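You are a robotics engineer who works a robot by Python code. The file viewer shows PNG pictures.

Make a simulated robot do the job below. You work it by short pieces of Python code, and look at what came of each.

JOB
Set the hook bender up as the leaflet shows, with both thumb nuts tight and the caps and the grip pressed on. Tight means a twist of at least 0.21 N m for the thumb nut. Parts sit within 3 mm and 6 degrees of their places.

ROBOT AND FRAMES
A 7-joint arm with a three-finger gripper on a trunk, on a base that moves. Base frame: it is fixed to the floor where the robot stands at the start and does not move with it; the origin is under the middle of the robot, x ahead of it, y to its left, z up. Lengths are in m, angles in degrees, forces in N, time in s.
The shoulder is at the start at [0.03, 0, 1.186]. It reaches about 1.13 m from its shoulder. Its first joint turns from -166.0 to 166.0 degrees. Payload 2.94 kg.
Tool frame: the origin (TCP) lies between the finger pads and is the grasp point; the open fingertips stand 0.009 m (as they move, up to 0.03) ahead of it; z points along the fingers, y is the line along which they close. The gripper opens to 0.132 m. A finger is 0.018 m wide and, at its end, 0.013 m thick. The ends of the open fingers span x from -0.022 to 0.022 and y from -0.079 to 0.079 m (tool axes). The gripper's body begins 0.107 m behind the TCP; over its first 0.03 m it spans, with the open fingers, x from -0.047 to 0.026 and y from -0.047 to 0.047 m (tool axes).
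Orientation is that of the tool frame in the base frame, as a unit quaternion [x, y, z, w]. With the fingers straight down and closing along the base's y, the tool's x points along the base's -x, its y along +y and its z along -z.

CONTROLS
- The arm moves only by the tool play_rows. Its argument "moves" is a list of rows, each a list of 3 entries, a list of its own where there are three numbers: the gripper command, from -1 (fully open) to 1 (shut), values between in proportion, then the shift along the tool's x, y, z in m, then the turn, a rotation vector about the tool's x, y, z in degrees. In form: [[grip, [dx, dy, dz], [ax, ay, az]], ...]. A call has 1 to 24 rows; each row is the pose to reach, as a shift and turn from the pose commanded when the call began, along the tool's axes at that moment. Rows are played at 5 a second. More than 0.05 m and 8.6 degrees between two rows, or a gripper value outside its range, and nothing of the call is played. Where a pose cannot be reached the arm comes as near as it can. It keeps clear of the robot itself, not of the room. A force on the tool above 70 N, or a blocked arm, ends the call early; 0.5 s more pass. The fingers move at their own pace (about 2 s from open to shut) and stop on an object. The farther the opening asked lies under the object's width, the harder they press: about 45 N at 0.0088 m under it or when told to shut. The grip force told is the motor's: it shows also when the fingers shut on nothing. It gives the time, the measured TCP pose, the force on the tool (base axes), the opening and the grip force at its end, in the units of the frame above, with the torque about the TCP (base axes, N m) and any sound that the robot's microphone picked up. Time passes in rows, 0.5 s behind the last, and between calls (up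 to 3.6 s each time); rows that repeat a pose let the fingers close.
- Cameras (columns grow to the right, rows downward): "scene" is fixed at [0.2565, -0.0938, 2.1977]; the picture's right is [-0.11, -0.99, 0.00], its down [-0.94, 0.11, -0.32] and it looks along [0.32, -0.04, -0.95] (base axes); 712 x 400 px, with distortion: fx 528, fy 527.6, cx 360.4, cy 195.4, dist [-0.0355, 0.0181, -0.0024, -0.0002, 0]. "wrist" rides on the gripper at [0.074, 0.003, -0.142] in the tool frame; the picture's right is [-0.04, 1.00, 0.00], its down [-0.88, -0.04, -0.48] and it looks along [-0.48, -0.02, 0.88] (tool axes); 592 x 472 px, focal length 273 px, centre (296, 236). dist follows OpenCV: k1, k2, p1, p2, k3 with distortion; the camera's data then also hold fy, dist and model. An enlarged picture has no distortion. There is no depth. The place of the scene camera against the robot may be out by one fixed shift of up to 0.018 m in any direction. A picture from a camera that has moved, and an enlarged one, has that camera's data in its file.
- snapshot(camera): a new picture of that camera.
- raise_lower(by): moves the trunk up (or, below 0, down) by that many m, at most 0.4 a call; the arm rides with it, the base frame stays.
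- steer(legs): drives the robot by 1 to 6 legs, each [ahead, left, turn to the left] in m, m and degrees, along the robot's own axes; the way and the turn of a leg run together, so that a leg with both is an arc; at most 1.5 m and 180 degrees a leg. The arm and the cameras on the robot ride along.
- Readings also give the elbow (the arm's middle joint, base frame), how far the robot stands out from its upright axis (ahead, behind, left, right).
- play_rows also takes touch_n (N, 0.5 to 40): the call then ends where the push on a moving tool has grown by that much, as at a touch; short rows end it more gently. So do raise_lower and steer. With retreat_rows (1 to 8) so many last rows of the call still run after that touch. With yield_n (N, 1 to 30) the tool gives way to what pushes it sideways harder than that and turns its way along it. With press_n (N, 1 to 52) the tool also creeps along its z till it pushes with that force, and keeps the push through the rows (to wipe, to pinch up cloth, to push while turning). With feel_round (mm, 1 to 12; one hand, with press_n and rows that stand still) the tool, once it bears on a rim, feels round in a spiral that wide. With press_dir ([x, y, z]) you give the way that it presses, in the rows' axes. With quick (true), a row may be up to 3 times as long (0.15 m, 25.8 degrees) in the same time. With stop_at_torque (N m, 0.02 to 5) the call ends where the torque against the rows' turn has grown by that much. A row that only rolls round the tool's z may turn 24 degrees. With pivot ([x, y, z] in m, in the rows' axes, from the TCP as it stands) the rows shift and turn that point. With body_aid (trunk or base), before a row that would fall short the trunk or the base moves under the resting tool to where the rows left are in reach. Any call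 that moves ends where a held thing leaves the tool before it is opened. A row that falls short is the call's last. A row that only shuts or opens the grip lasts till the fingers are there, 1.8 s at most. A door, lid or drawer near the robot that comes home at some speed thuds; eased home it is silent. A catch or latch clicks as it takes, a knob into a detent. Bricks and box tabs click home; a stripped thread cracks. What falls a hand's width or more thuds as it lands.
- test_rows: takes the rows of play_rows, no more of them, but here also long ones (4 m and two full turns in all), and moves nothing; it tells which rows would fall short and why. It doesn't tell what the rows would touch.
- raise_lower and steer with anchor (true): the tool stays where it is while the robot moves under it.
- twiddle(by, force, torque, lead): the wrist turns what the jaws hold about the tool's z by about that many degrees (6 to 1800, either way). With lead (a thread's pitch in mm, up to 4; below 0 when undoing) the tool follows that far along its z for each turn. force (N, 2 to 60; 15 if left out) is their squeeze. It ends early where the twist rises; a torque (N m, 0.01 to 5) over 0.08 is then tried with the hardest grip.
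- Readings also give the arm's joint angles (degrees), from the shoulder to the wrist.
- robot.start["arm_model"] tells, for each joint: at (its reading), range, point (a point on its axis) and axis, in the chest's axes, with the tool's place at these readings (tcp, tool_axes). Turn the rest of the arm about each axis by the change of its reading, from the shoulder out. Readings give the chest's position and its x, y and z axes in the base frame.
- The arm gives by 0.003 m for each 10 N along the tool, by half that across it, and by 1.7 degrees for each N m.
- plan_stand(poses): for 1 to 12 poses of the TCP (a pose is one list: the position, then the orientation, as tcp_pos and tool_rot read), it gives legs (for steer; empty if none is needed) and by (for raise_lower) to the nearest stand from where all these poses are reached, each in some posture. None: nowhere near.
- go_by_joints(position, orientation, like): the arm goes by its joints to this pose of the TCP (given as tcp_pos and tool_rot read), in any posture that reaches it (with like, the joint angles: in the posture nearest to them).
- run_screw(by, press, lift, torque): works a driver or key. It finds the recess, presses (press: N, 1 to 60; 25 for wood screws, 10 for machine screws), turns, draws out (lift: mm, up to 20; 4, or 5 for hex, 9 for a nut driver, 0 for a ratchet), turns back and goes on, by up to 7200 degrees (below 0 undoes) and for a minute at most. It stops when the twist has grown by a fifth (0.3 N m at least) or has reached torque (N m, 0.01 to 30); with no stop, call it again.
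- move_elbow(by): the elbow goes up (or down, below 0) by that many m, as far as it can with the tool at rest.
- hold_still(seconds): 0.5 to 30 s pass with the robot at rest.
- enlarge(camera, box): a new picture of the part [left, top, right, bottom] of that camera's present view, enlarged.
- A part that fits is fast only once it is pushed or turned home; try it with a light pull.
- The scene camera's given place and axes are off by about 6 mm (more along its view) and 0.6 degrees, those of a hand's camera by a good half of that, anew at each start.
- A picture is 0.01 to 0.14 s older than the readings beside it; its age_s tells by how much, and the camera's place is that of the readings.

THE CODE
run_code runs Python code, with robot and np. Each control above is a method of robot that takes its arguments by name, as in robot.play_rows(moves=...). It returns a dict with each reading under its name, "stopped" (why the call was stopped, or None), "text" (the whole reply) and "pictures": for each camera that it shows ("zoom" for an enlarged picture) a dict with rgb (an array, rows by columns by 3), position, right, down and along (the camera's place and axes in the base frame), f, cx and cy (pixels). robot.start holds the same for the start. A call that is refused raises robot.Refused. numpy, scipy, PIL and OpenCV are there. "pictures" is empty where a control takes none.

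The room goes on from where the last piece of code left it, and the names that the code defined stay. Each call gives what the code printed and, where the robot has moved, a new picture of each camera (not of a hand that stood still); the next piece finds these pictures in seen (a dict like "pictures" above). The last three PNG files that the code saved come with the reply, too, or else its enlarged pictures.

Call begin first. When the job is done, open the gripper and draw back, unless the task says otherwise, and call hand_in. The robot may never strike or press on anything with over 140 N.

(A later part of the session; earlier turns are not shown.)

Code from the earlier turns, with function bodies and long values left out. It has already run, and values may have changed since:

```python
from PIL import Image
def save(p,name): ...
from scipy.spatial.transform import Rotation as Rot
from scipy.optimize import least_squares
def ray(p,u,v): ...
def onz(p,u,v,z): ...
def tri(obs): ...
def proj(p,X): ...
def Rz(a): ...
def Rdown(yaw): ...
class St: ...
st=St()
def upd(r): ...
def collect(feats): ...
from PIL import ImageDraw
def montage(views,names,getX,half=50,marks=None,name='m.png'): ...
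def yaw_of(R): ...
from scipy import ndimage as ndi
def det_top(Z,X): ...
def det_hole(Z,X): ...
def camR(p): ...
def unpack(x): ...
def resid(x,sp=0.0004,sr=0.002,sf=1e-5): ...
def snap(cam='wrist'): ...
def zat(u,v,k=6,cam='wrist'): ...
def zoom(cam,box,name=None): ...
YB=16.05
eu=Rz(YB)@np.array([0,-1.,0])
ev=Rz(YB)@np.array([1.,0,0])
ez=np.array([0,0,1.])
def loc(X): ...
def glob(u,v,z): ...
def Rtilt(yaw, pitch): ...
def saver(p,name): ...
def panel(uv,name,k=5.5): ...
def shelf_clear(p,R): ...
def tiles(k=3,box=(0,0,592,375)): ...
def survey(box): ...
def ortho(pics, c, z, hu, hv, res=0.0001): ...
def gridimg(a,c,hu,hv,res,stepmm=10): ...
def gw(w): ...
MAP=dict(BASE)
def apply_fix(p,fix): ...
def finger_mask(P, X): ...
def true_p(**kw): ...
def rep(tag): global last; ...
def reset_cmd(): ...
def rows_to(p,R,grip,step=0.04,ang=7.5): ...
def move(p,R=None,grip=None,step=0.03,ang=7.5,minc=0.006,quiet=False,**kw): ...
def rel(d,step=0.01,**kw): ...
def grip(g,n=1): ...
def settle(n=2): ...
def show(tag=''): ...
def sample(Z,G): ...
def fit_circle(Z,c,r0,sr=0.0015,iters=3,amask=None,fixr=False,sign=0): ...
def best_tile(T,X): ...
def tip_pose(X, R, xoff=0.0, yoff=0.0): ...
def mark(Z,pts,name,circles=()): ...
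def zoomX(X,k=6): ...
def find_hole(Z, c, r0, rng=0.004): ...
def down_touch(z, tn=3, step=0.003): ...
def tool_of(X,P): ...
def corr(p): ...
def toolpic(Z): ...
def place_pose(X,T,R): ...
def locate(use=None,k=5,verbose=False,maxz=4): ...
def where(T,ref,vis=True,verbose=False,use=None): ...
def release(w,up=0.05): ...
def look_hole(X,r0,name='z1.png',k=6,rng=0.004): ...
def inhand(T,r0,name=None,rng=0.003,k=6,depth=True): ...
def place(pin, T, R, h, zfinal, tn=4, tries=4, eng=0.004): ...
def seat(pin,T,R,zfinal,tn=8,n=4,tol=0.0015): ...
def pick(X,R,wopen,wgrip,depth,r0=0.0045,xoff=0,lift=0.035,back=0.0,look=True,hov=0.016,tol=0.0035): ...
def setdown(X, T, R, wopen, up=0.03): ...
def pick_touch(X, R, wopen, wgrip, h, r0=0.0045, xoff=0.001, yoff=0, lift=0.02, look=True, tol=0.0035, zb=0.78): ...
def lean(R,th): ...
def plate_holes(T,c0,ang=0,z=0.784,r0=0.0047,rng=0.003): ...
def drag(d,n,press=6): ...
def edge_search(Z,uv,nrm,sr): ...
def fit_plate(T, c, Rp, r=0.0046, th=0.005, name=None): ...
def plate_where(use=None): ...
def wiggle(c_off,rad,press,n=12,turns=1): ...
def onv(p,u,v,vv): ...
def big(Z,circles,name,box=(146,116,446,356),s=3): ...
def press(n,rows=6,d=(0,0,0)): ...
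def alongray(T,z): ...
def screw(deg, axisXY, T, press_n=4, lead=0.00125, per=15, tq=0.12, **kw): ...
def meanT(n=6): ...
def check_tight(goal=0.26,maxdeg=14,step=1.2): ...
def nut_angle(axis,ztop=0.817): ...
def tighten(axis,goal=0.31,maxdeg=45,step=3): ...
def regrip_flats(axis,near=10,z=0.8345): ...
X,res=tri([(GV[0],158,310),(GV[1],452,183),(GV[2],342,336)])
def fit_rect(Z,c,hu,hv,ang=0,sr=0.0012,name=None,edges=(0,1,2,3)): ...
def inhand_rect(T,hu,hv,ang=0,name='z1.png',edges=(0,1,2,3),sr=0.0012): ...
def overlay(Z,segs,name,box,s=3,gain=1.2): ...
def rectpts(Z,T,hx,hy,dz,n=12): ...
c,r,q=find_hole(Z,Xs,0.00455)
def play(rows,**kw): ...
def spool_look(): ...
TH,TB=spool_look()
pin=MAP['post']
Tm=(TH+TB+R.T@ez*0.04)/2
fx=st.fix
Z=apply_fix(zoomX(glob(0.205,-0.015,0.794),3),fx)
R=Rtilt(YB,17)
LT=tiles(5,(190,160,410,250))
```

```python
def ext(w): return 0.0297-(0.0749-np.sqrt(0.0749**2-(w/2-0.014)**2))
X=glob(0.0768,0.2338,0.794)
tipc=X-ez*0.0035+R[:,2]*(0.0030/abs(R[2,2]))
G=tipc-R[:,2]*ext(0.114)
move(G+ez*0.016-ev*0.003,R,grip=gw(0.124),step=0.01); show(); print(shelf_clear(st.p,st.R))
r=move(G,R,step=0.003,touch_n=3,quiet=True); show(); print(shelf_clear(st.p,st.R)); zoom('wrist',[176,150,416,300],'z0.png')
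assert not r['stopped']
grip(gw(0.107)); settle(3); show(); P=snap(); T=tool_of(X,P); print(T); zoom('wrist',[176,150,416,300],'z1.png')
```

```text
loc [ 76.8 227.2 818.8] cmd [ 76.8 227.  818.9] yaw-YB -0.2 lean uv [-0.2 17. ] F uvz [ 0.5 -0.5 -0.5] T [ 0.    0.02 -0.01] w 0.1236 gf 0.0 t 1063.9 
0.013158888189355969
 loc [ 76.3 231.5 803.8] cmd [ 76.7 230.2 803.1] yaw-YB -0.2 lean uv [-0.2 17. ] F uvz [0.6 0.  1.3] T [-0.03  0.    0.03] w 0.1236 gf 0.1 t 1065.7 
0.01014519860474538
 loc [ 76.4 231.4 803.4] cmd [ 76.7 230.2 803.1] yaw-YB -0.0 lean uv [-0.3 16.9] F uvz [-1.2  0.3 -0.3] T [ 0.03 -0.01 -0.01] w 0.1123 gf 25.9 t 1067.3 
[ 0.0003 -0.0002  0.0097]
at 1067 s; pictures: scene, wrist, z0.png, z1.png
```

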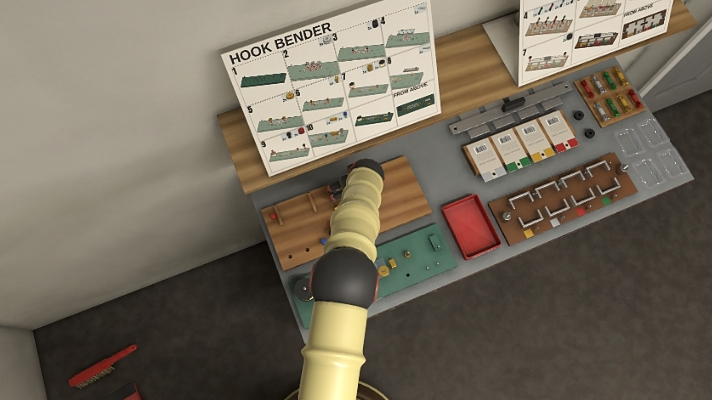

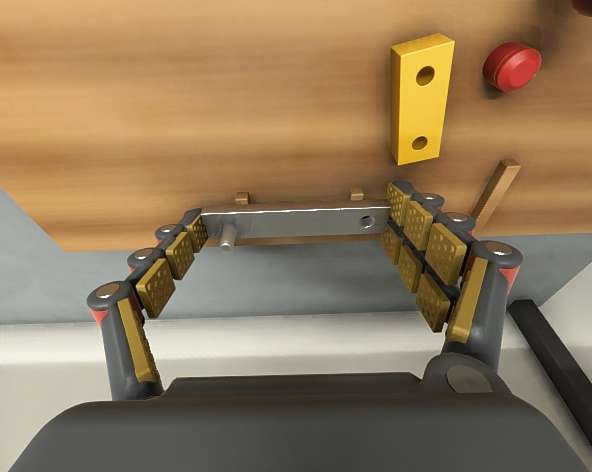

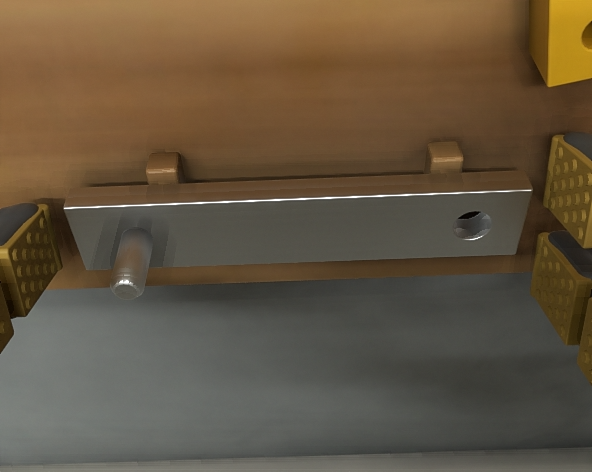

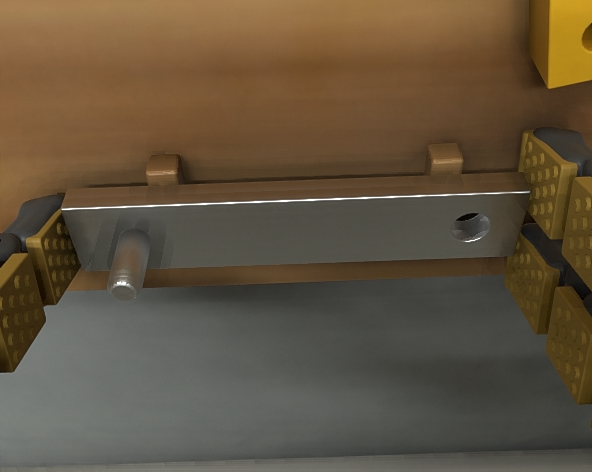

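```python
rel(ez*0.008-ev*0.002,step=0.002); show(); settle(3); print(st.r['mean force'])
rel(ez*0.016-ev*0.008,step=0.004); show(); st.load=np.array([0,0,-1.5])
def lever_look(T):
    P=snap(); Xc=P['tcp']+P['Rt']@T; Z=zat(*proj(P,Xc),2.7); Xc=Z['tcp']+Z['Rt']@T
    c,a=fit_rect(Z,Xc,0.057,0.011,yaw_of(Z['Rt'])-YB,sr=0.0015,name='z1.png',edges=(1,3))
    d=np.cos(np.radians(a))*eu+np.sin(np.radians(a))*ev
    Xh=c-d*0.0438; Z2=zat(*proj(P,Xh),6); h,r,q=find_hole(Z2,Xh,0.0047,0.002); mark(Z2,[h],'z2.png',[(h,r)])
    print('hole',(tool_of(h,Z2)*1000).round(2),r,q,'ang rel',a-(yaw_of(Z['Rt'])-YB)); return tool_of(c,Z),tool_of(h,Z2),a-(yaw_of(Z['Rt'])-YB)
TC,TH,ra=lever_look(T)
```

```text
loc [ 75.1 228.4 811.5] cmd [ 76.5 228.2 811.1] yaw-YB -0.0 lean uv [-0.1 16.8] F uvz [-0.6  0.5 -2.3] T [-0.02  0.01  0.01] w 0.1123 gf 26.4 t 1068.8 
[-0.11, 0.19, -1.22]
 loc [ 77.  218.8 828.1] cmd [ 76.6 220.1 827.3] yaw-YB -0.0 lean uv [-0.1 16.8] F uvz [-0.3  1.  -1.4] T [ 0.01 -0.01 -0.01] w 0.1123 gf 25.9 t 1070.8 
rect [-3083.68   226.71   818.48] ang -0.07 size 114.00 x 21.62 q 0.28
hole [  -2.98 3206.36   23.06] 0.0041167780774468005 0.4222222222222222 ang rel -0.012989388932357293
at 1071 s; pictures: scene, wrist, z1.png, z2.png
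```

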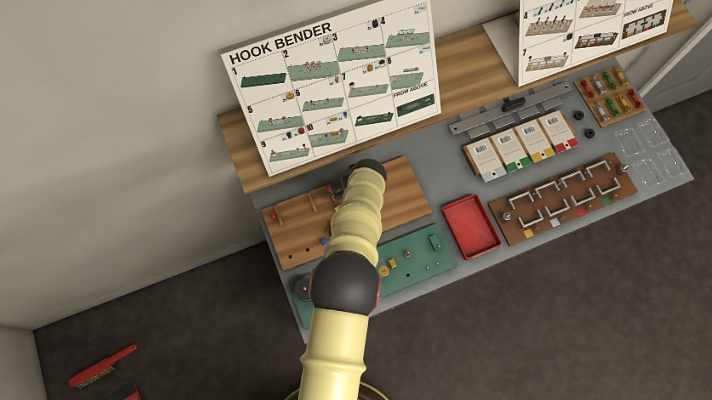

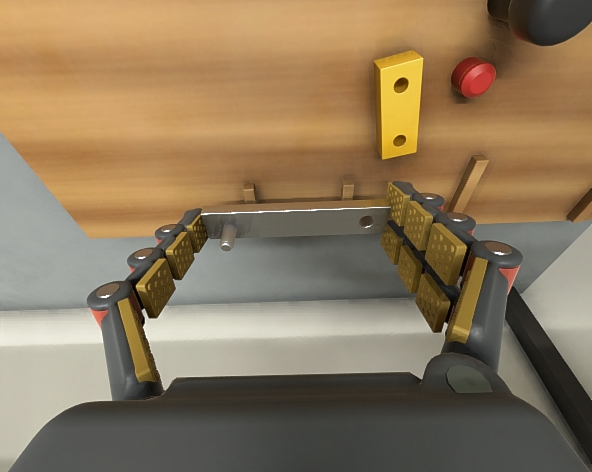

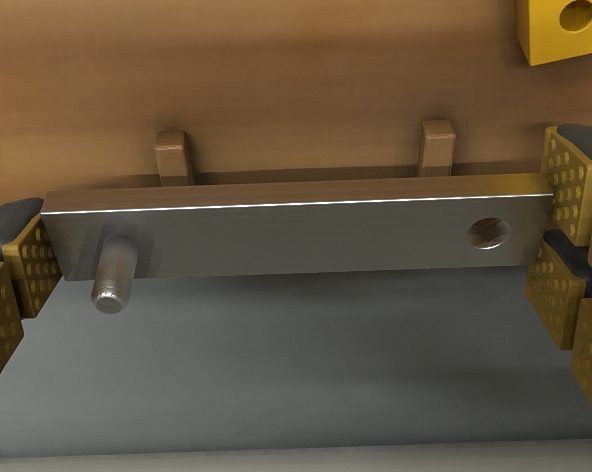

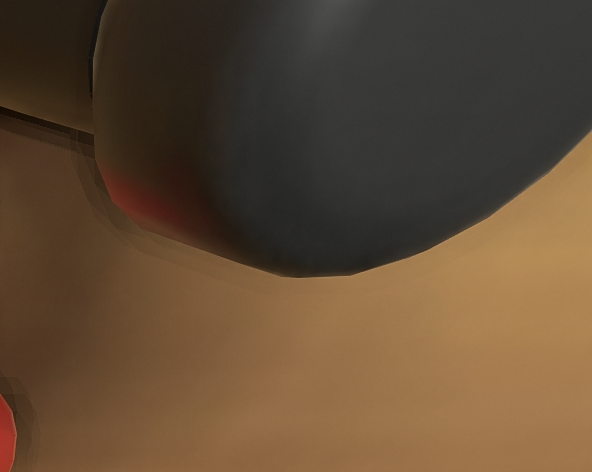

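```python
import inspect
def fit_rect(Z,c,hu,hv,ang=0,sr=0.0012,name=None,edges=(0,1,2,3)):
    c=np.array(c,float); x=np.array([0,0,np.radians(ang),hu,hv])
    def geom(x,e,t):
        a=np.cos(x[2])*eu+np.sin(x[2])*ev; b=-np.sin(x[2])*eu+np.cos(x[2])*ev; cc=c+x[0]*eu+x[1]*ev
        n,d,h,l=[(a,b,x[3],x[4]),(b,a,x[4],x[3]),(-a,b,x[3],x[4]),(-b,a,x[4],x[3])][e]
        return cc+n*h+t[:,None]*l*d,n,cc,h
    t=np.linspace(-0.8,0.8,21)
    for s in(sr,sr/2,0.0004):
        ob=[]
        for e in edges:
            p,n,_,_=geom(x,e,t); rs=np.arange(-s-0.0002,s+0.0002,0.00004)
            I=sample(Z,p[:,None,:]+rs[None,:,None]*n); g=np.linalg.norm(ndi.gaussian_filter1d(I,2.5,axis=1,order=1),axis=2); g[:,:4]=0;g[:,-4:]=0
            ob.append((e,p+rs[g.argmax(1)][:,None]*n))
        def res(x):
            o=[]
            for e,m in ob:
                _,n,cc,h=geom(x,e,t); o.append(((m-cc)@n-h)*1000)
            return np.r_[np.concatenate(o),(x[3]-hu)*300,(x[4]-hv)*300,x[:2]*30]
        x=least_squares(res,x,loss='soft_l1',f_scale=0.1,x_scale=1e-3).x
    cc=c+x[0]*eu+x[1]*ev
    if name:
        mark(Z,[cc],name); im=Image.open(name);d=ImageDraw.Draw(im)
        for e in range(4):
            for u,v in proj(Z,geom(x,e,np.linspace(-1,1,15))[0]): d.ellipse([u-1,v-1,u+.5,v+.5],fill='cyan')
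        im.save(name)
    print('rect',(loc(cc)*1000).round(2),'ang %.2f size %.2f x %.2f'%(np.degrees(x[2]),x[3]*2000,x[4]*2000),'q %.2f'%np.mean(np.abs(res(x))<0.12))
    return cc,np.degrees(x[2])
TC,TH,ra=lever_look(T)
```

```text
rect [ 77.22 223.13 818.48] ang -0.14 size 114.00 x 21.68 q 0.74
hole [-0.82 44.25 10.21] 0.004940775029730673 0.8222222222222222 ang rel -0.08556574576708567
at 1071 s; pictures: z1.png, z2.png
```

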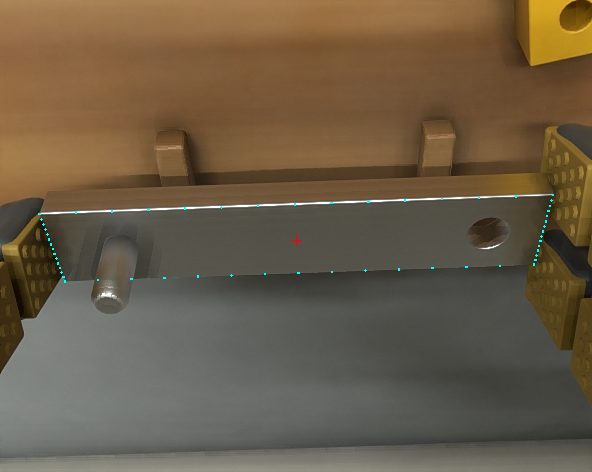

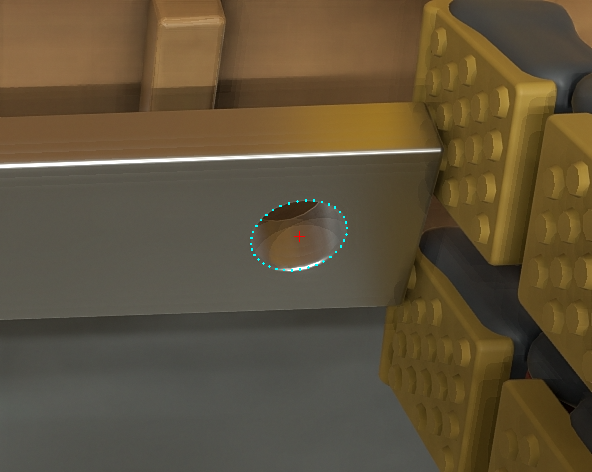

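```python
move(place_pose(glob(0.07,0.15,0.845),TH,R),R,step=0.015)
R=Rz(1.0)@Rtilt(YB,17); pin=MAP['pivot']
move(place_pose(pin+ez*0.04,TH,R),R,step=0.015); show()
place(pin,TH,R,0.008,0.8055,tn=3,tries=6,eng=0.003); P=snap(); print('end',loc(P['tcp']+P['Rt']@(TH+np.array([0,-0.085,0])))*1000)
zoom('wrist',[176,150,416,300],'z1.png')
```

```text
loc [185.3  -7.8 865.3] cmd [184.2  -6.7 864. ] yaw-YB 0.9 lean uv [-0.7 16.4] F uvz [ 0.6  0.  -1.8] T [ 0.01  0.05 -0.02] w 0.1123 gf 25.7 t 1076.0 
try 0 loc [183.9  -5.6 828.5] cmd [184.1  -6.5 828.5] yaw-YB 1.0 lean uv [-0.5 17. ] F uvz [ 0.2  0.8 -0.2] T [ 0.04  0.01 -0.05] w 0.1123 gf 25.3 t 1079.9 STOP stopped in row 6: the force on the tool changed by as much a
top z 819.1
end [224.5643  -1.1884 818.0938]
at 1080 s; pictures: scene, wrist, z1.png
```

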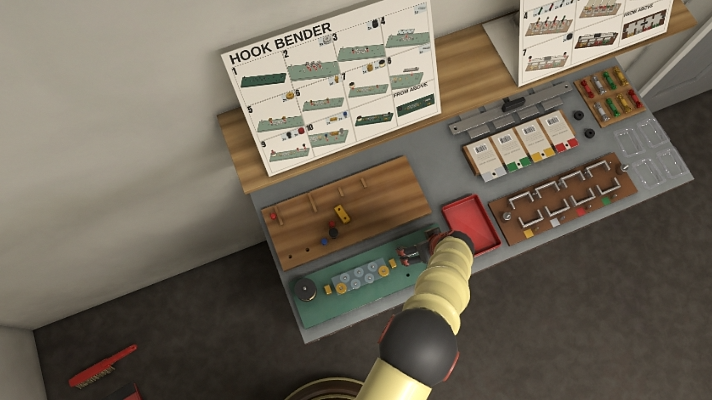

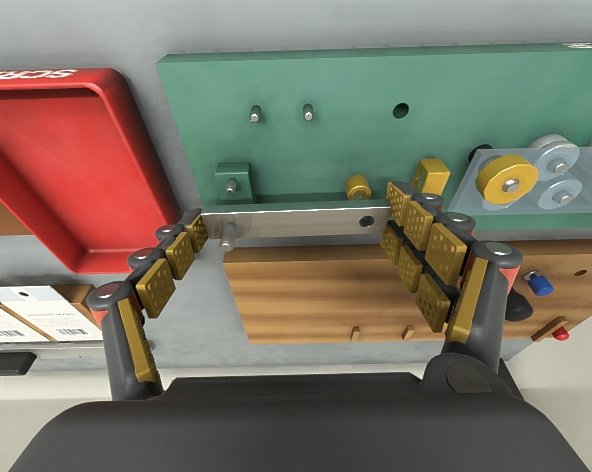

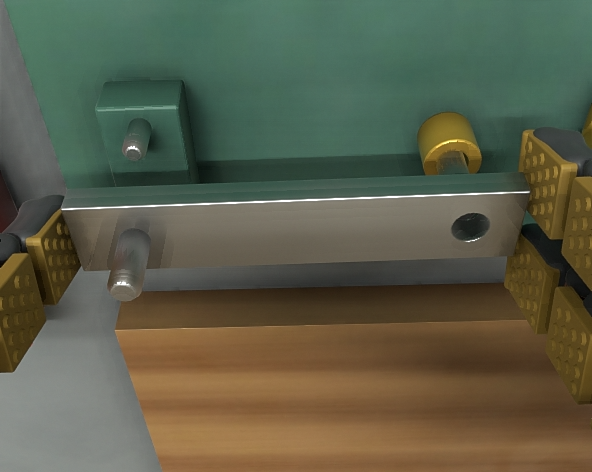

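```python
top=seat(pin,TH,R,0.8012,tn=4.5,n=6,tol=0.001); settle(3); print(st.r['mean force'])
P=locate(use=['sR','hole','b1','b2','stop'],verbose=True); print('hole',loc(P['tcp']+P['Rt']@TH)*1000,'end',loc(P['tcp']+P['Rt']@(TH+np.array([0,-0.085,0])))*1000)
zoom('wrist',[176,150,416,300],'z1.png')
```

```text
seat loc [183.2  -4.9 826.9] cmd [184.1  -6.5 826.9] yaw-YB 0.6 lean uv [-0.6 16.8] F uvz [ 1.1  2.2 -0.9] T [ 0.01  0.   -0.1 ] w 0.1123 gf 25.8 t 1081.0 STOP stopped in row 3: the force on the tool changed by as much a
seat loc [183.6  -5.  825.9] cmd [184.1  -6.5 825.9] yaw-YB 0.8 lean uv [-0.2 16.6] F uvz [ 0.5  3.9 -1.6] T [ 0.   -0.05 -0.14] w 0.1123 gf 26.3 t 1082.0 STOP stopped in row 3: the force on the tool changed by as much a
seat loc [184.   -5.7 823.6] cmd [184.1  -6.5 823.6] yaw-YB 0.5 lean uv [-0.1 16.8] F uvz [ 1.7  2.9 -1.8] T [ 0.01 -0.02 -0.13] w 0.1123 gf 26.3 t 1083.2 STOP stopped in row 3: the force on the tool changed by as much a
seat loc [184.   -5.5 823.7] cmd [184.1  -6.5 823.7] yaw-YB 0.8 lean uv [-0.3 16.8] F uvz [-0.6  4.4 -2. ] T [-0.05 -0.08 -0.18] w 0.1123 gf 25.7 t 1084.0 STOP stopped in row 2: the force on the tool changed by as much a
seat loc [185.   -5.4 821.3] cmd [184.1  -6.5 821.3] yaw-YB 0.5 lean uv [-0.1 17.1] F uvz [-1.8  4.7 -1.5] T [ 0.   -0.05 -0.21] w 0.1123 gf 25.7 t 1085.5 STOP stopped in row 5: the force on the tool changed by as much a
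seat loc [183.6  -5.  816.1] cmd [184.   -6.5 816.1] yaw-YB 0.9 lean uv [ 0.1 16.8] F uvz [-0.1  3.8 -1.3] T [ 0.02 -0.02 -0.16] w 0.1123 gf 25.7 t 1087.0 STOP stopped in row 5: the force on the tool changed by as much a
top z 806.3
[3.91, 1.38, -1.76]
fix [-0.93  0.2   0.77] [-0.01 -0.01 -0.01] {'b2': 0.6, 'b1': 0.4, 'stop': 1.1, 'hole': 0.3}
hole [138.8955  -2.1979 806.5285] end [223.8877  -1.0667 806.7647]
at 1088 s; pictures: scene, wrist, z1.png
```

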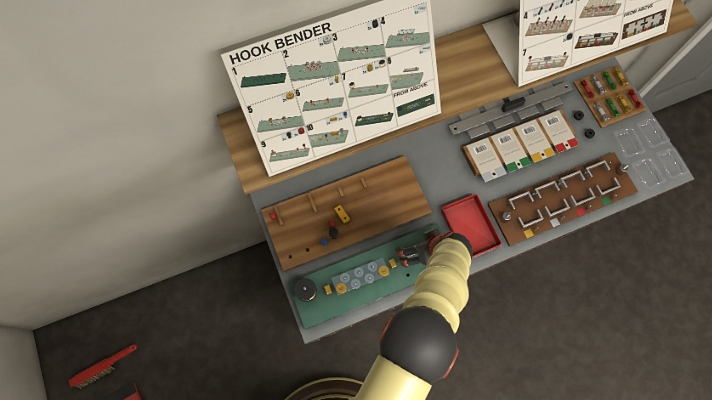

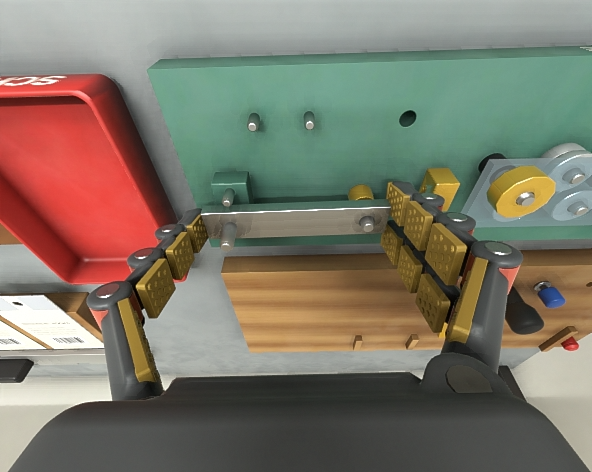

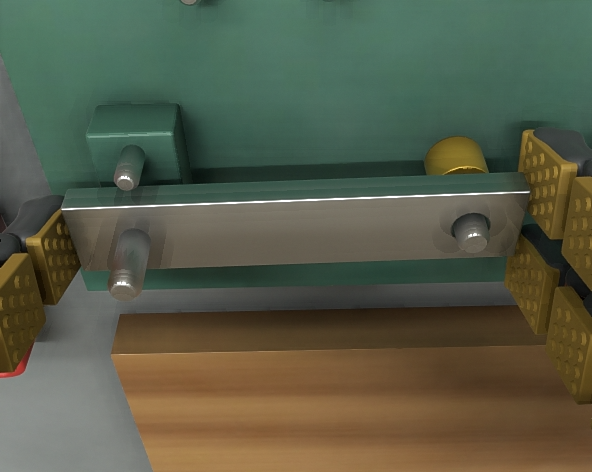

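```python
TH2=TH+R.T@(-0.0014*ev); R=Rz(0.3)@Rtilt(YB,17)
top=seat(pin,TH2,R,0.7995,tn=5,n=3,tol=0.002); settle(3); print(st.r['mean force'])
P=locate(use=['sR','hole','b1','b2','stop'],verbose=True); print('hole',loc(P['tcp']+P['Rt']@TH2)*1000,'end',loc(P['tcp']+P['Rt']@(TH2+np.array([0,-0.085,0])))*1000)
zoom('wrist',[176,150,416,300],'z1.png')
```

```text
seat loc [182.6  -4.1 810.3] cmd [183.8  -5.5 810.1] yaw-YB 0.3 lean uv [-0.1 16.7] F uvz [-0.  -0.4 -2. ] T [0.04 0.04 0.01] w 0.1123 gf 26.6 t 1089.0 
top z 800.8
[0.14, 0.17, -1.4]
fix [-0.24 -0.66  0.13] [ 0.02  0.   -0.03] {'b2': 0.7, 'b1': 0.2, 'stop': 29.6, 'hole': 0.5}
hole [138.6566  -2.7256 799.859 ] end [223.6557  -2.3402 799.7676]
at 1090 s; pictures: scene, wrist, z1.png
```

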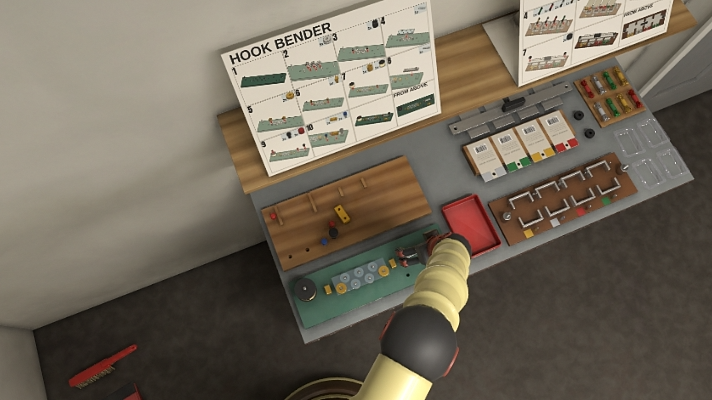

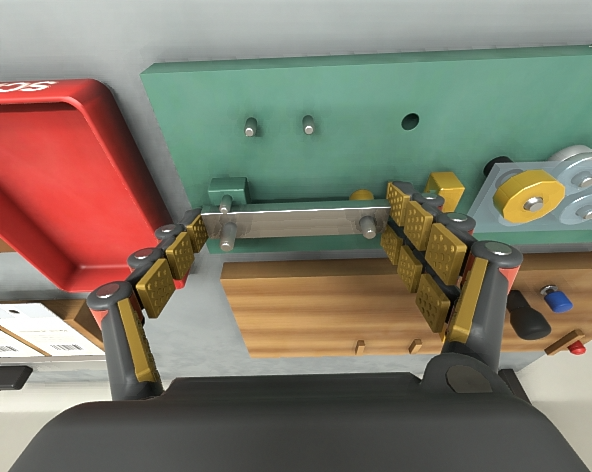

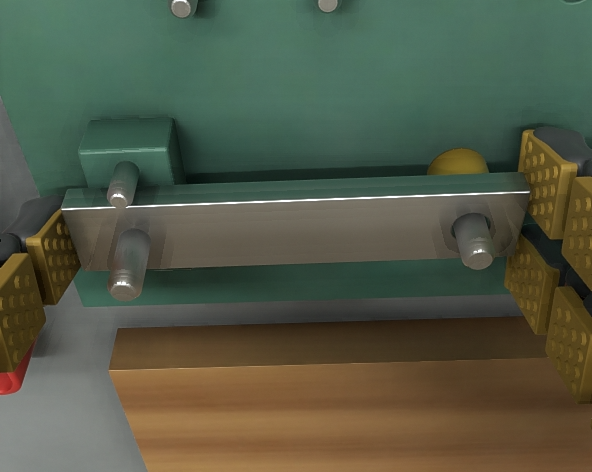

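```python
r=rel([0,0,-0.006],step=0.001,touch_n=3,quiet=True); show(); settle(3); print(st.r['mean force']); st.load=np.zeros(3)
grip(gw(0.122)); settle(1); rel(-st.Rc[:,2]*0.015,step=0.005); rel([0,0,0.045],step=0.015)
move(glob(0.185,0.02,0.87),Rdown(YB)); settle(1)
P=locate(use=['sR','hole','pivot','b1','b2','stop'],verbose=True); fx=st.fix
T_=[apply_fix(Z,fx) for Z in tiles(4,(190,130,400,230))]; gridimg(ortho(T_,(0.185,-0.008),0.802,0.065,0.03,0.0001),(0.185,-0.008),0.065,0.03,0.0001).save('z1.png')
```

```text
loc [183.   -4.1 810. ] cmd [183.8  -5.5 810. ] yaw-YB 0.3 lean uv [-0.3 16.7] F uvz [ 0.3 -1.  -0.6] T [ 0.06 -0.01 -0.01] w 0.1123 gf 25.8 t 1090.9 STOP stopped in row 4: the force on the tool changed by as much a
[-0.18, -0.16, -0.24]
fix [-0.47 -0.61 -0.01] [-0.02  0.02  0.02] {'stop': 0.6, 'b2': 0.7, 'b1': 0.1, 'sR': 0.2}
at 1097 s; pictures: scene, wrist, z1.png
```

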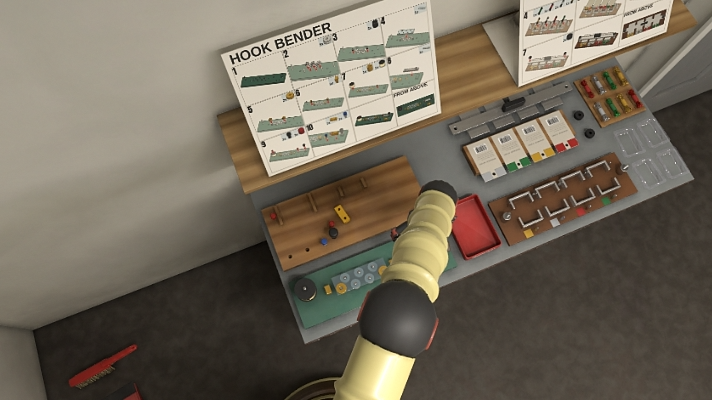

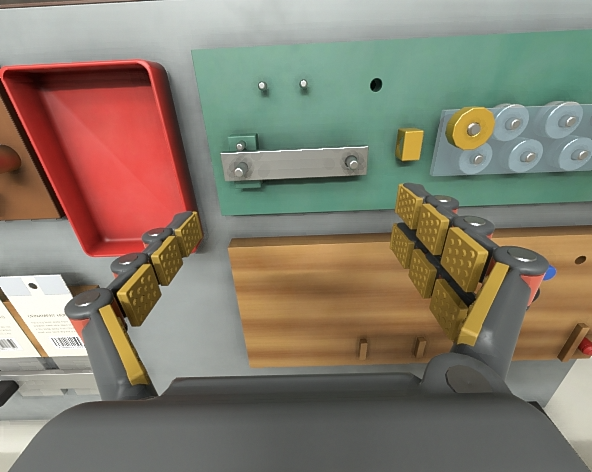

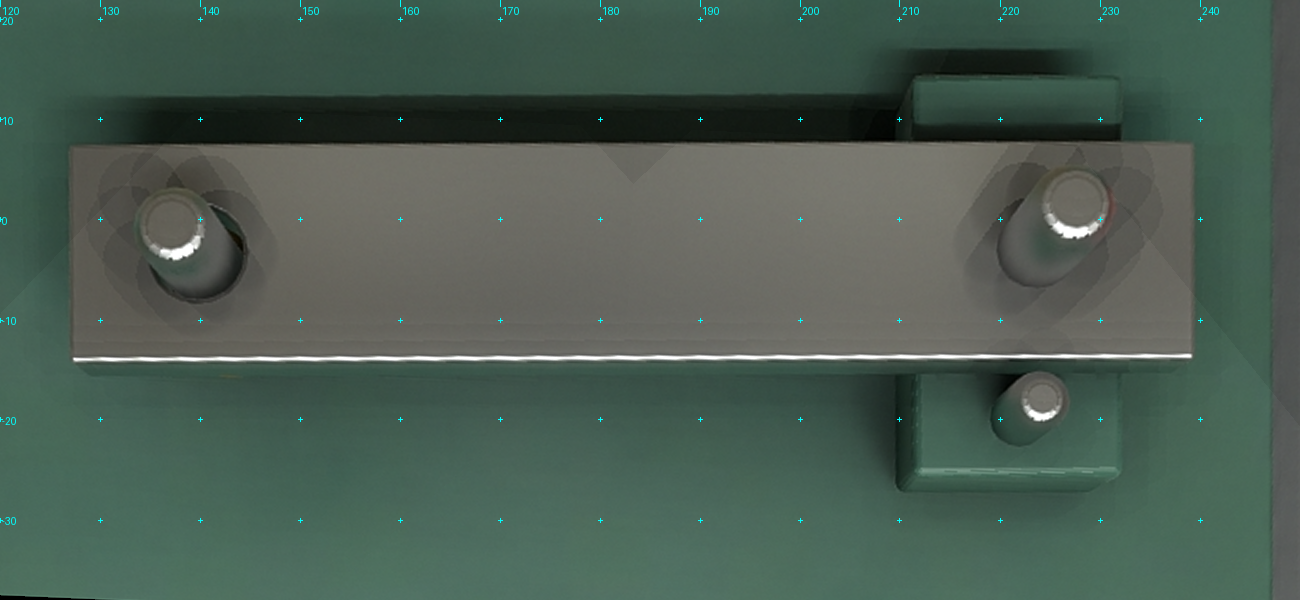

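```python
move(glob(0.05,0.03,0.92),Rdown(YB),grip=gw(0.12)); R=Rtilt(YB,45); move(glob(-0.015,0.10,0.885),R); settle(2); show()
Za=zoomX(glob(0.02,0.105,0.80),4.5); save(Za,'z1.png'); Zb=zoomX(glob(-0.04,0.13,0.79),5); save(Zb,'z2.png')
R=Rdown(YB); move(glob(-0.01,0.08,0.90),Rtilt(YB,10)); move(glob(0.0,0.12,0.875),R); settle(2); show()
Zc=zoomX(glob(-0.015,0.135,0.80),3.3); save(Zc,'z3.png')
```

```text
loc [-17.6 100.4 886.3] cmd [-15.2 100.  885.2] yaw-YB 0.2 lean uv [ 0.1 40.5] F uvz [-0.1  0.7  0.3] T [ 0.   -0.01  0.  ] w 0.12 gf 0.1 t 1102.0 
 loc [ -0.6 120.9 874.8] cmd [  0.  120.2 874.7] yaw-YB 0.3 lean uv [0.  0.1] F uvz [ 0.3 -0.3 -0.1] T [-0.02  0.   -0.03] w 0.12 gf 0.0 t 1106.5
at 1107 s; pictures: scene, wrist, z1.png, z2.png, z3.png
```

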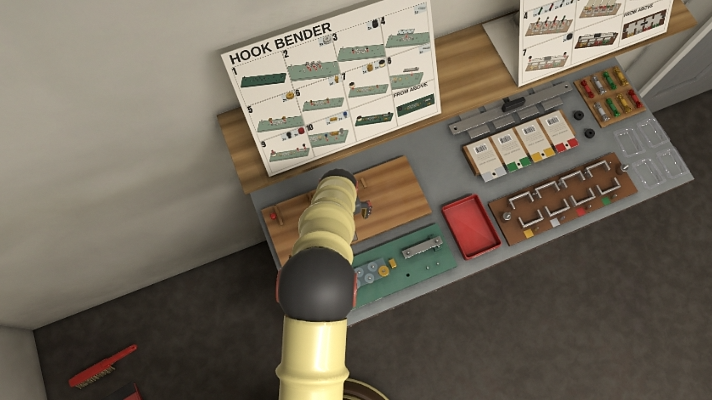

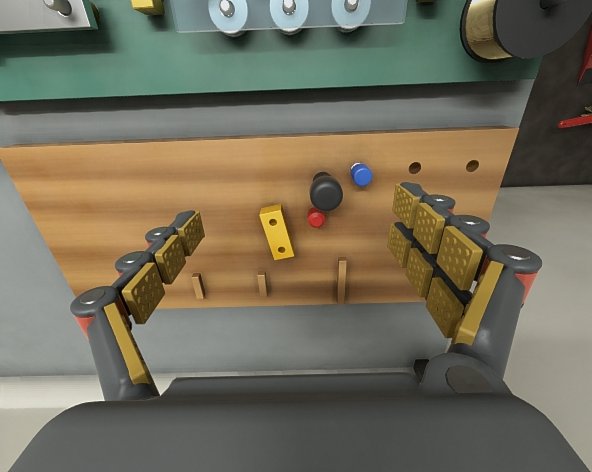

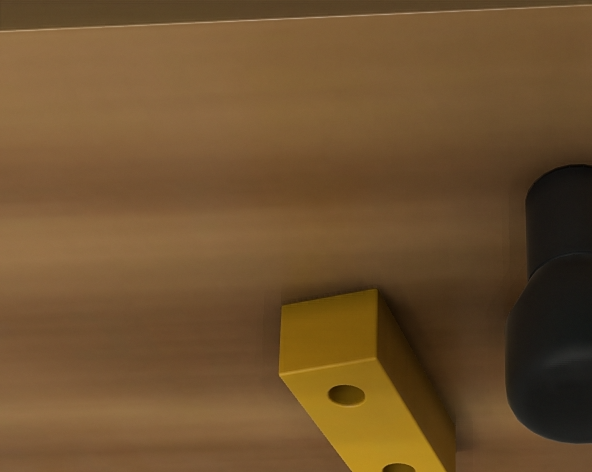

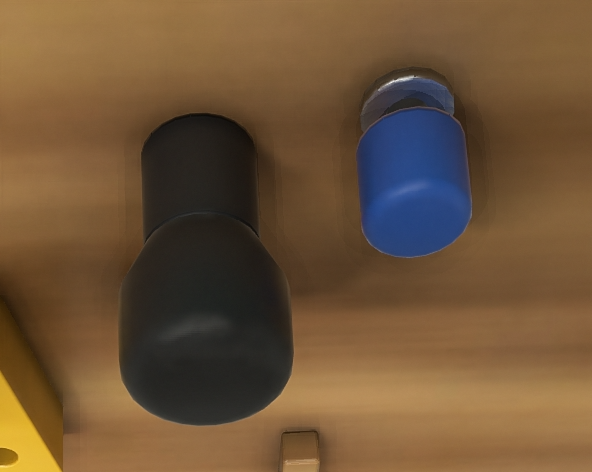

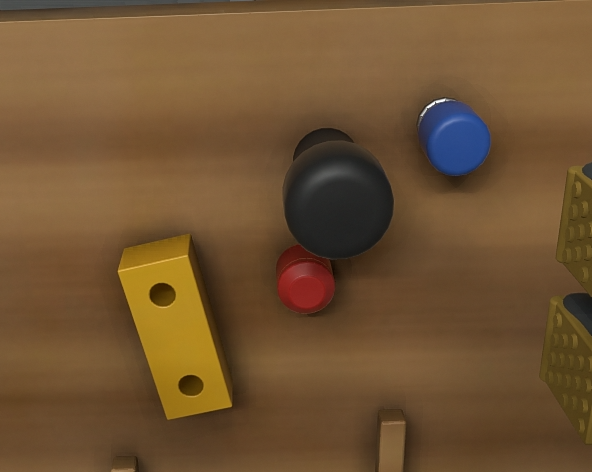

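```python
def circ(c,r,n=60):
    A=np.linspace(0,2*np.pi,n,endpoint=False); return c+r*(np.cos(A)[:,None]*eu+np.sin(A)[:,None]*ev)
near=lambda A:np.sin(A)<-0.35
far=lambda A:np.sin(A)>0.2
gb=onz(Zb,199,160,0.780); c,r,q=fit_circle(Zb,gb,0.0095,sr=0.003,amask=near); print('grip base',loc(c)*1000,r,q); GB=c
c2,r2,q2=fit_circle(Zc,c,r,sr=0.002,amask=lambda A:np.sin(A)<-0.6,fixr=True); print('grip base top view',loc(c2)*1000,r2,q2)
def side(Z,axis,u,v):
    # point on the vertical plane through axis that faces the camera -> (radial offset, z)
    o,d=ray(Z,u,v); n=o-axis; n[2]=0; n/=np.linalg.norm(n); t=((axis-o)@n)/(d@n); p=o+t*d; return np.round([np.cross(ez,n)@(p-axis)*1000,p[2]*1000],1)
for q in[(142,165),(257,160),(144,235),(258,230),(120,300),(291,295),(119,355),(293,352),(206,425)]: print(q,side(Zb,GB,*q))
c,r,q=fit_circle(Zb,onz(Zb,408,108,0.780),0.0075,sr=0.002,amask=near); print('blue base',loc(c)*1000,r,q); BB=c
for q in[(358,150),(466,145),(361,215),(471,210),(416,258)]: print(q,side(Zb,BB,*q))
segs=[(circ(GB+ez*h,r),col) for h,r,col in[(0,.0095,'cyan'),(.02,.0095,'cyan'),(.032,.013,'red'),(.042,.013,'red'),(.047,.008,'yellow')]]+[(circ(BB+ez*h,r),col) for h,r,col in[(0,.0075,'cyan'),(.009,.008,'red'),(.022,.008,'yellow')]]
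overlay(Zb,segs,'z1.png',(90,50,500,440),3,gain=1.6); overlay(Zc,segs,'z2.png',(240,80,510,330),4,gain=1.6)
```

```text
grip base [-24.4696 122.8251 780.    ] 0.008901094448298001 0.9117647058823529
grip base top view [-23.8808 120.9964 780.    ] 0.008901094448298001 1.0
(142, 165) [  8.8 781. ]
(257, 160) [ -9.1 781.3]
(144, 235) [  8.8 794. ]
(258, 230) [ -8.6 794.2]
(120, 300) [ 12.6 805.4]
(291, 295) [-13.1 806.1]
(119, 355) [ 12.9 814.9]
(293, 352) [-12.8 815.9]
(206, 425) [  0.4 827.4]
blue base [-55.8226 115.4375 780.    ] 0.006779273727774776 0.7058823529411765
(358, 150) [  7.7 785.2]
(466, 145) [ -8.  787.9]
(361, 215) [  8.  796.8]
(471, 210) [ -7.8 799.3]
(416, 258) [  0.6 805.8]
at 1107 s; pictures: z1.png, z2.png
```

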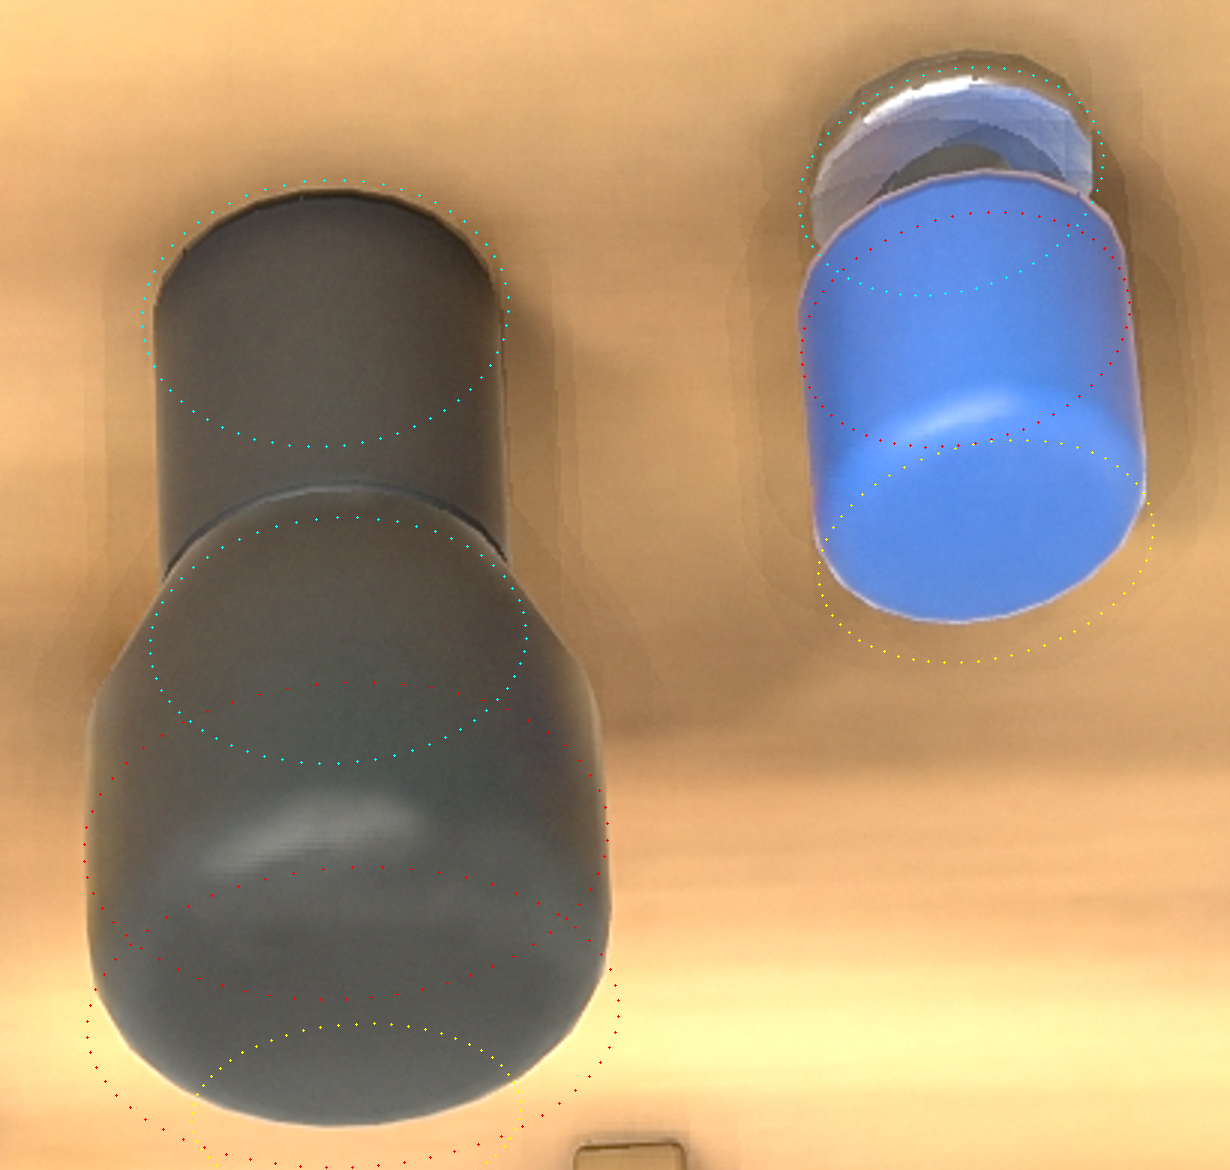

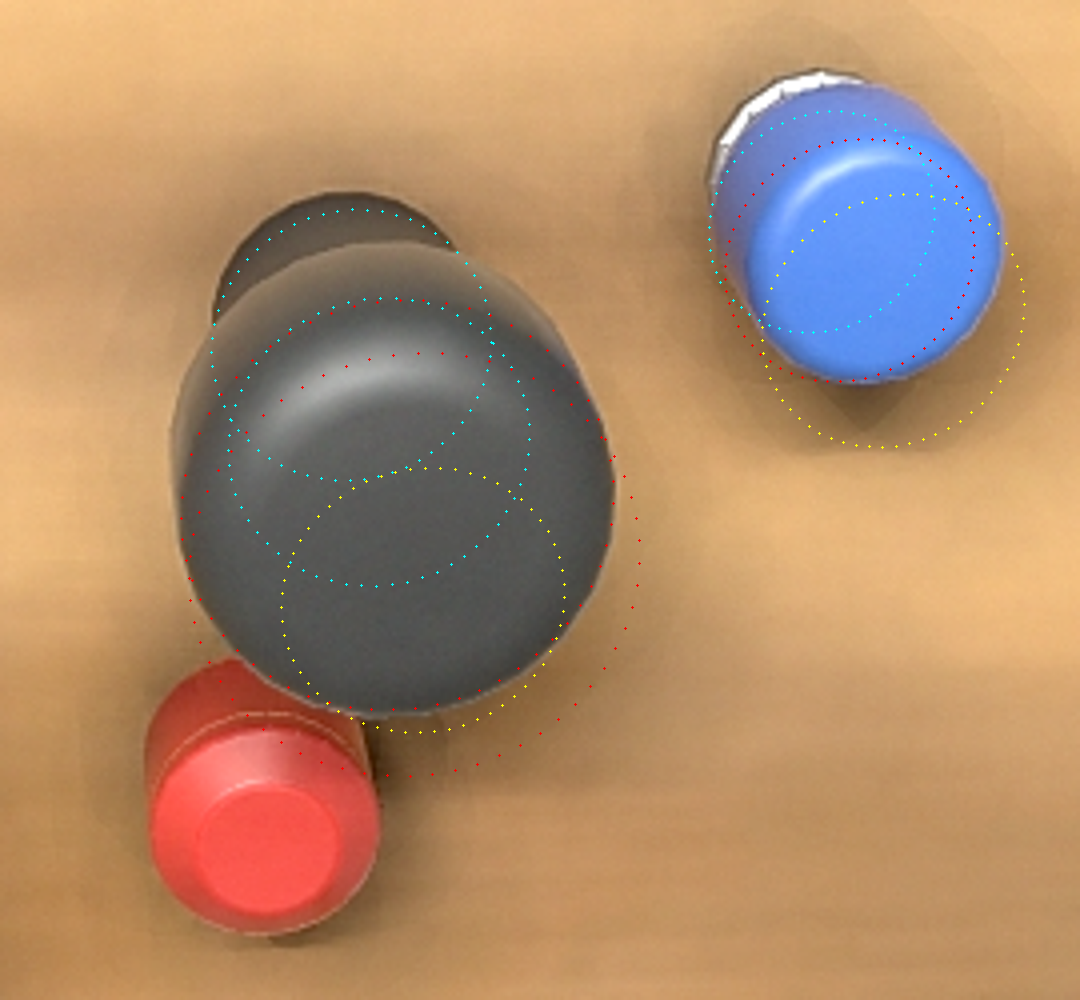

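```python
ob=[]
LP=glob(0.2237,-0.003,0.8193)
for pos,yaw in[((0.21,0.03,0.885),0),((0.20,0.0,0.885),90)]:
    move(glob(*pos),Rdown(YB+yaw),grip=gw(0.10)); settle(2)
    P=locate(use=['sR','hole','pivot','b1','b2','stop'],verbose=True); Z=apply_fix(zoomX(LP),st.fix); m=det_top(Z,LP); ob.append((Z,*m))
LP,res=tri(ob); print(loc(LP)*1000,res*1000)
R=Rdown(YB); move(glob(0.05,0.06,0.90),R,grip=gw(0.036)); X=glob(-0.024,0.121,0.780)
move(tip_pose(X+ez*0.052,R),R); settle(1); show()
def grip_look(Xb,name='z1.png'):
    Z=zoomX(Xb+ez*0.025)
    if callable(Xb): Xb=Xb(Z)
    c,r,q=fit_circle(Z,Xb,0.0089,sr=0.0025,amask=lambda A:np.cos(A-np.arctan2((Z['position']-Xb)@ev,(Z['position']-Xb)@eu))>0.72,fixr=True)
    c2,r2,q2=fit_circle(Z,np.r_[c[:2],c[2]+0.0365],0.0129,sr=0.002,amask=lambda A:np.cos(A-np.arctan2((Z['position']-Xb)@ev,(Z['position']-Xb)@eu))<-0.25)
    print('base',loc(c)*1000,round(q,2),'bulb',loc(c2)*1000,round(r2*1000,2),round(q2,2)); mark(Z,[c],name,[(c,r),(c2,r2)]); return c,c2,Z
c,c2,Z=grip_look(X); dB=c2-c
```

```text
fix [ 0.41 -0.19  0.15] [-0.02  0.02 -0.04] {'stop': 0.6, 'pivot': 0.4, 'b1': 0.7, 'b2': 0.3, 'sR': 0.2}
fix [-0.19  0.55  0.83] [ 0.02  0.02 -0.01] {'stop': 0.5, 'b1': 0.4, 'pivot': 28.3, 'b2': 0.2, 'hole': 0.4}
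Traceback (most recent call last):
  File "code105", line 6, in <module>
    P=locate(use=['sR','hole','pivot','b1','b2','stop'],verbose=True); Z=apply_fix(zoomX(LP),st.fix); m=det_top(Z,LP); ob.append((Z,*m))
                                                                                                                                 ^^^^^^
TypeError: Value after * must be an iterable, not NoneType
at 1113 s; pictures: scene, wrist, 1997_zoom.png, 1998_zoom.png, 2000_zoom.png
```

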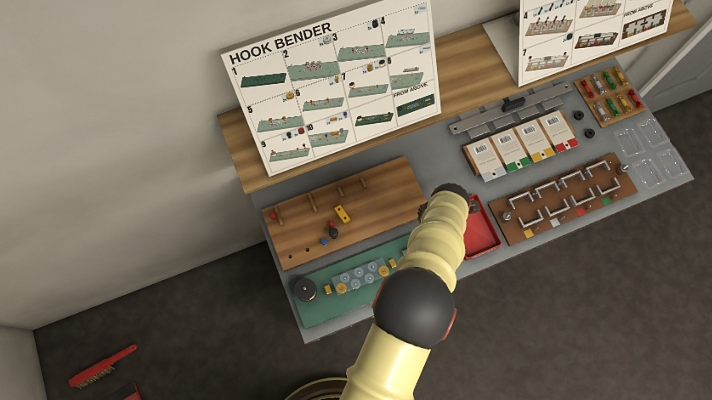

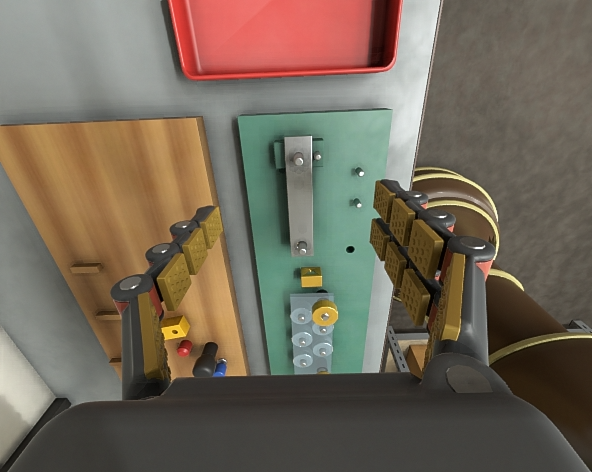

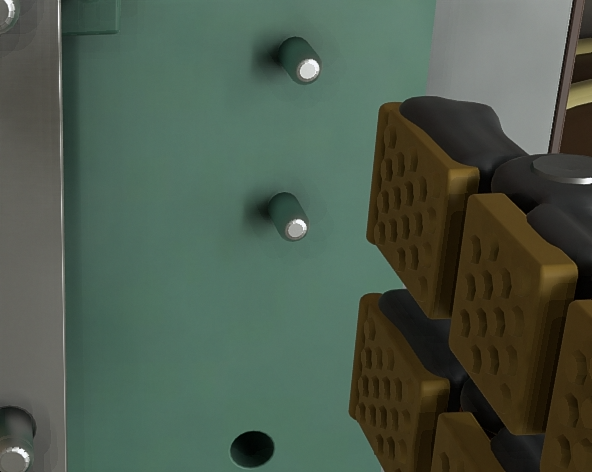

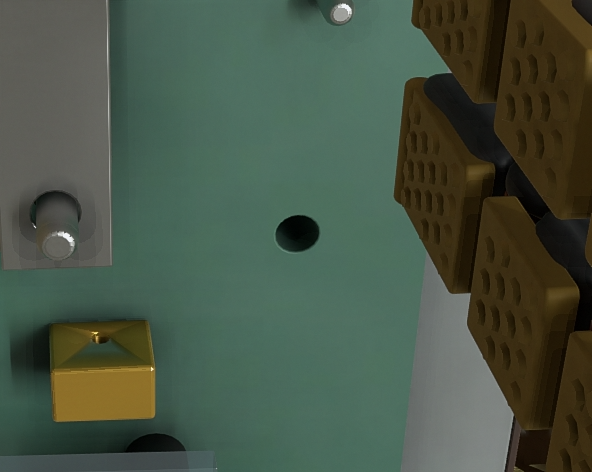

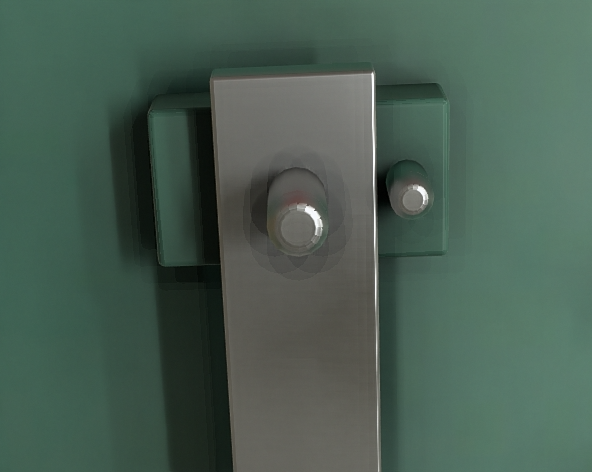

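```python
c,r,q=fit_circle(Z,onz(Z,298,229,0.8193),0.0025,sr=0.0004); ob.append((Z,*proj(Z,c))); print(loc(c)*1000,r,q)
Z0=ob[0][0]; mark(Z0,[onz(Z0,*ob[0][1:],0.8193)],'z0.png')
LP,res=tri(ob); print(loc(LP)*1000,res*1000)
R=Rdown(YB); move(glob(0.10,0.05,0.90),R,grip=gw(0.036)); X=glob(-0.024,0.121,0.780)
move(tip_pose(X+ez*0.075-ev*0.02,R),R); move(tip_pose(X+ez*0.05,R),R,step=0.01); settle(1); show()
def grip_look(Xb=None,T=None,name='z1.png'):
    if T is not None: Xb=st.p+st.R@T
    Z=zoomX(Xb+ez*0.025)
    if T is not None: Xb=Z['tcp']+Z['Rt']@T
    a0=np.arctan2((Z['position']-Xb)@ev,(Z['position']-Xb)@eu)
    c,r,q=fit_circle(Z,Xb,0.0089,sr=0.0025,amask=lambda A:np.cos(A-a0)>0.72,fixr=True)
    c2,r2,q2=fit_circle(Z,np.r_[c[:2],c[2]+0.0365],0.0129,sr=0.002,amask=lambda A:np.cos(A-a0)<-0.25)
    print('base',loc(c)*1000,round(q,2),'bulb',loc(c2)*1000,round(r2*1000,2),round(q2,2)); mark(Z,[c],name,[(c,r),(c2,r2)]); return c,c2,Z
c,c2,Z=grip_look(X); dB=c2-c
```

```text
[223.3763  -3.1223 819.3   ] 0.002211473844454708 0.8555555555555555
[223.5925  -3.0268 820.4689] [0.1127 0.1127]
 loc [-23.1 122.  859.6] cmd [-23.8 121.2 859.5] yaw-YB -0.2 lean uv [-0.1 -0.1] F uvz [-0.1 -0.6 -0.3] T [-0.01  0.01  0.03] w 0.0361 gf 0.1 t 1119.9 
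base [-25.1244 121.1527 780.    ] 1.0 bulb [-25.0361 122.2741 816.5   ] 12.39 0.68
at 1120 s; pictures: scene, wrist, z0.png, z1.png
```

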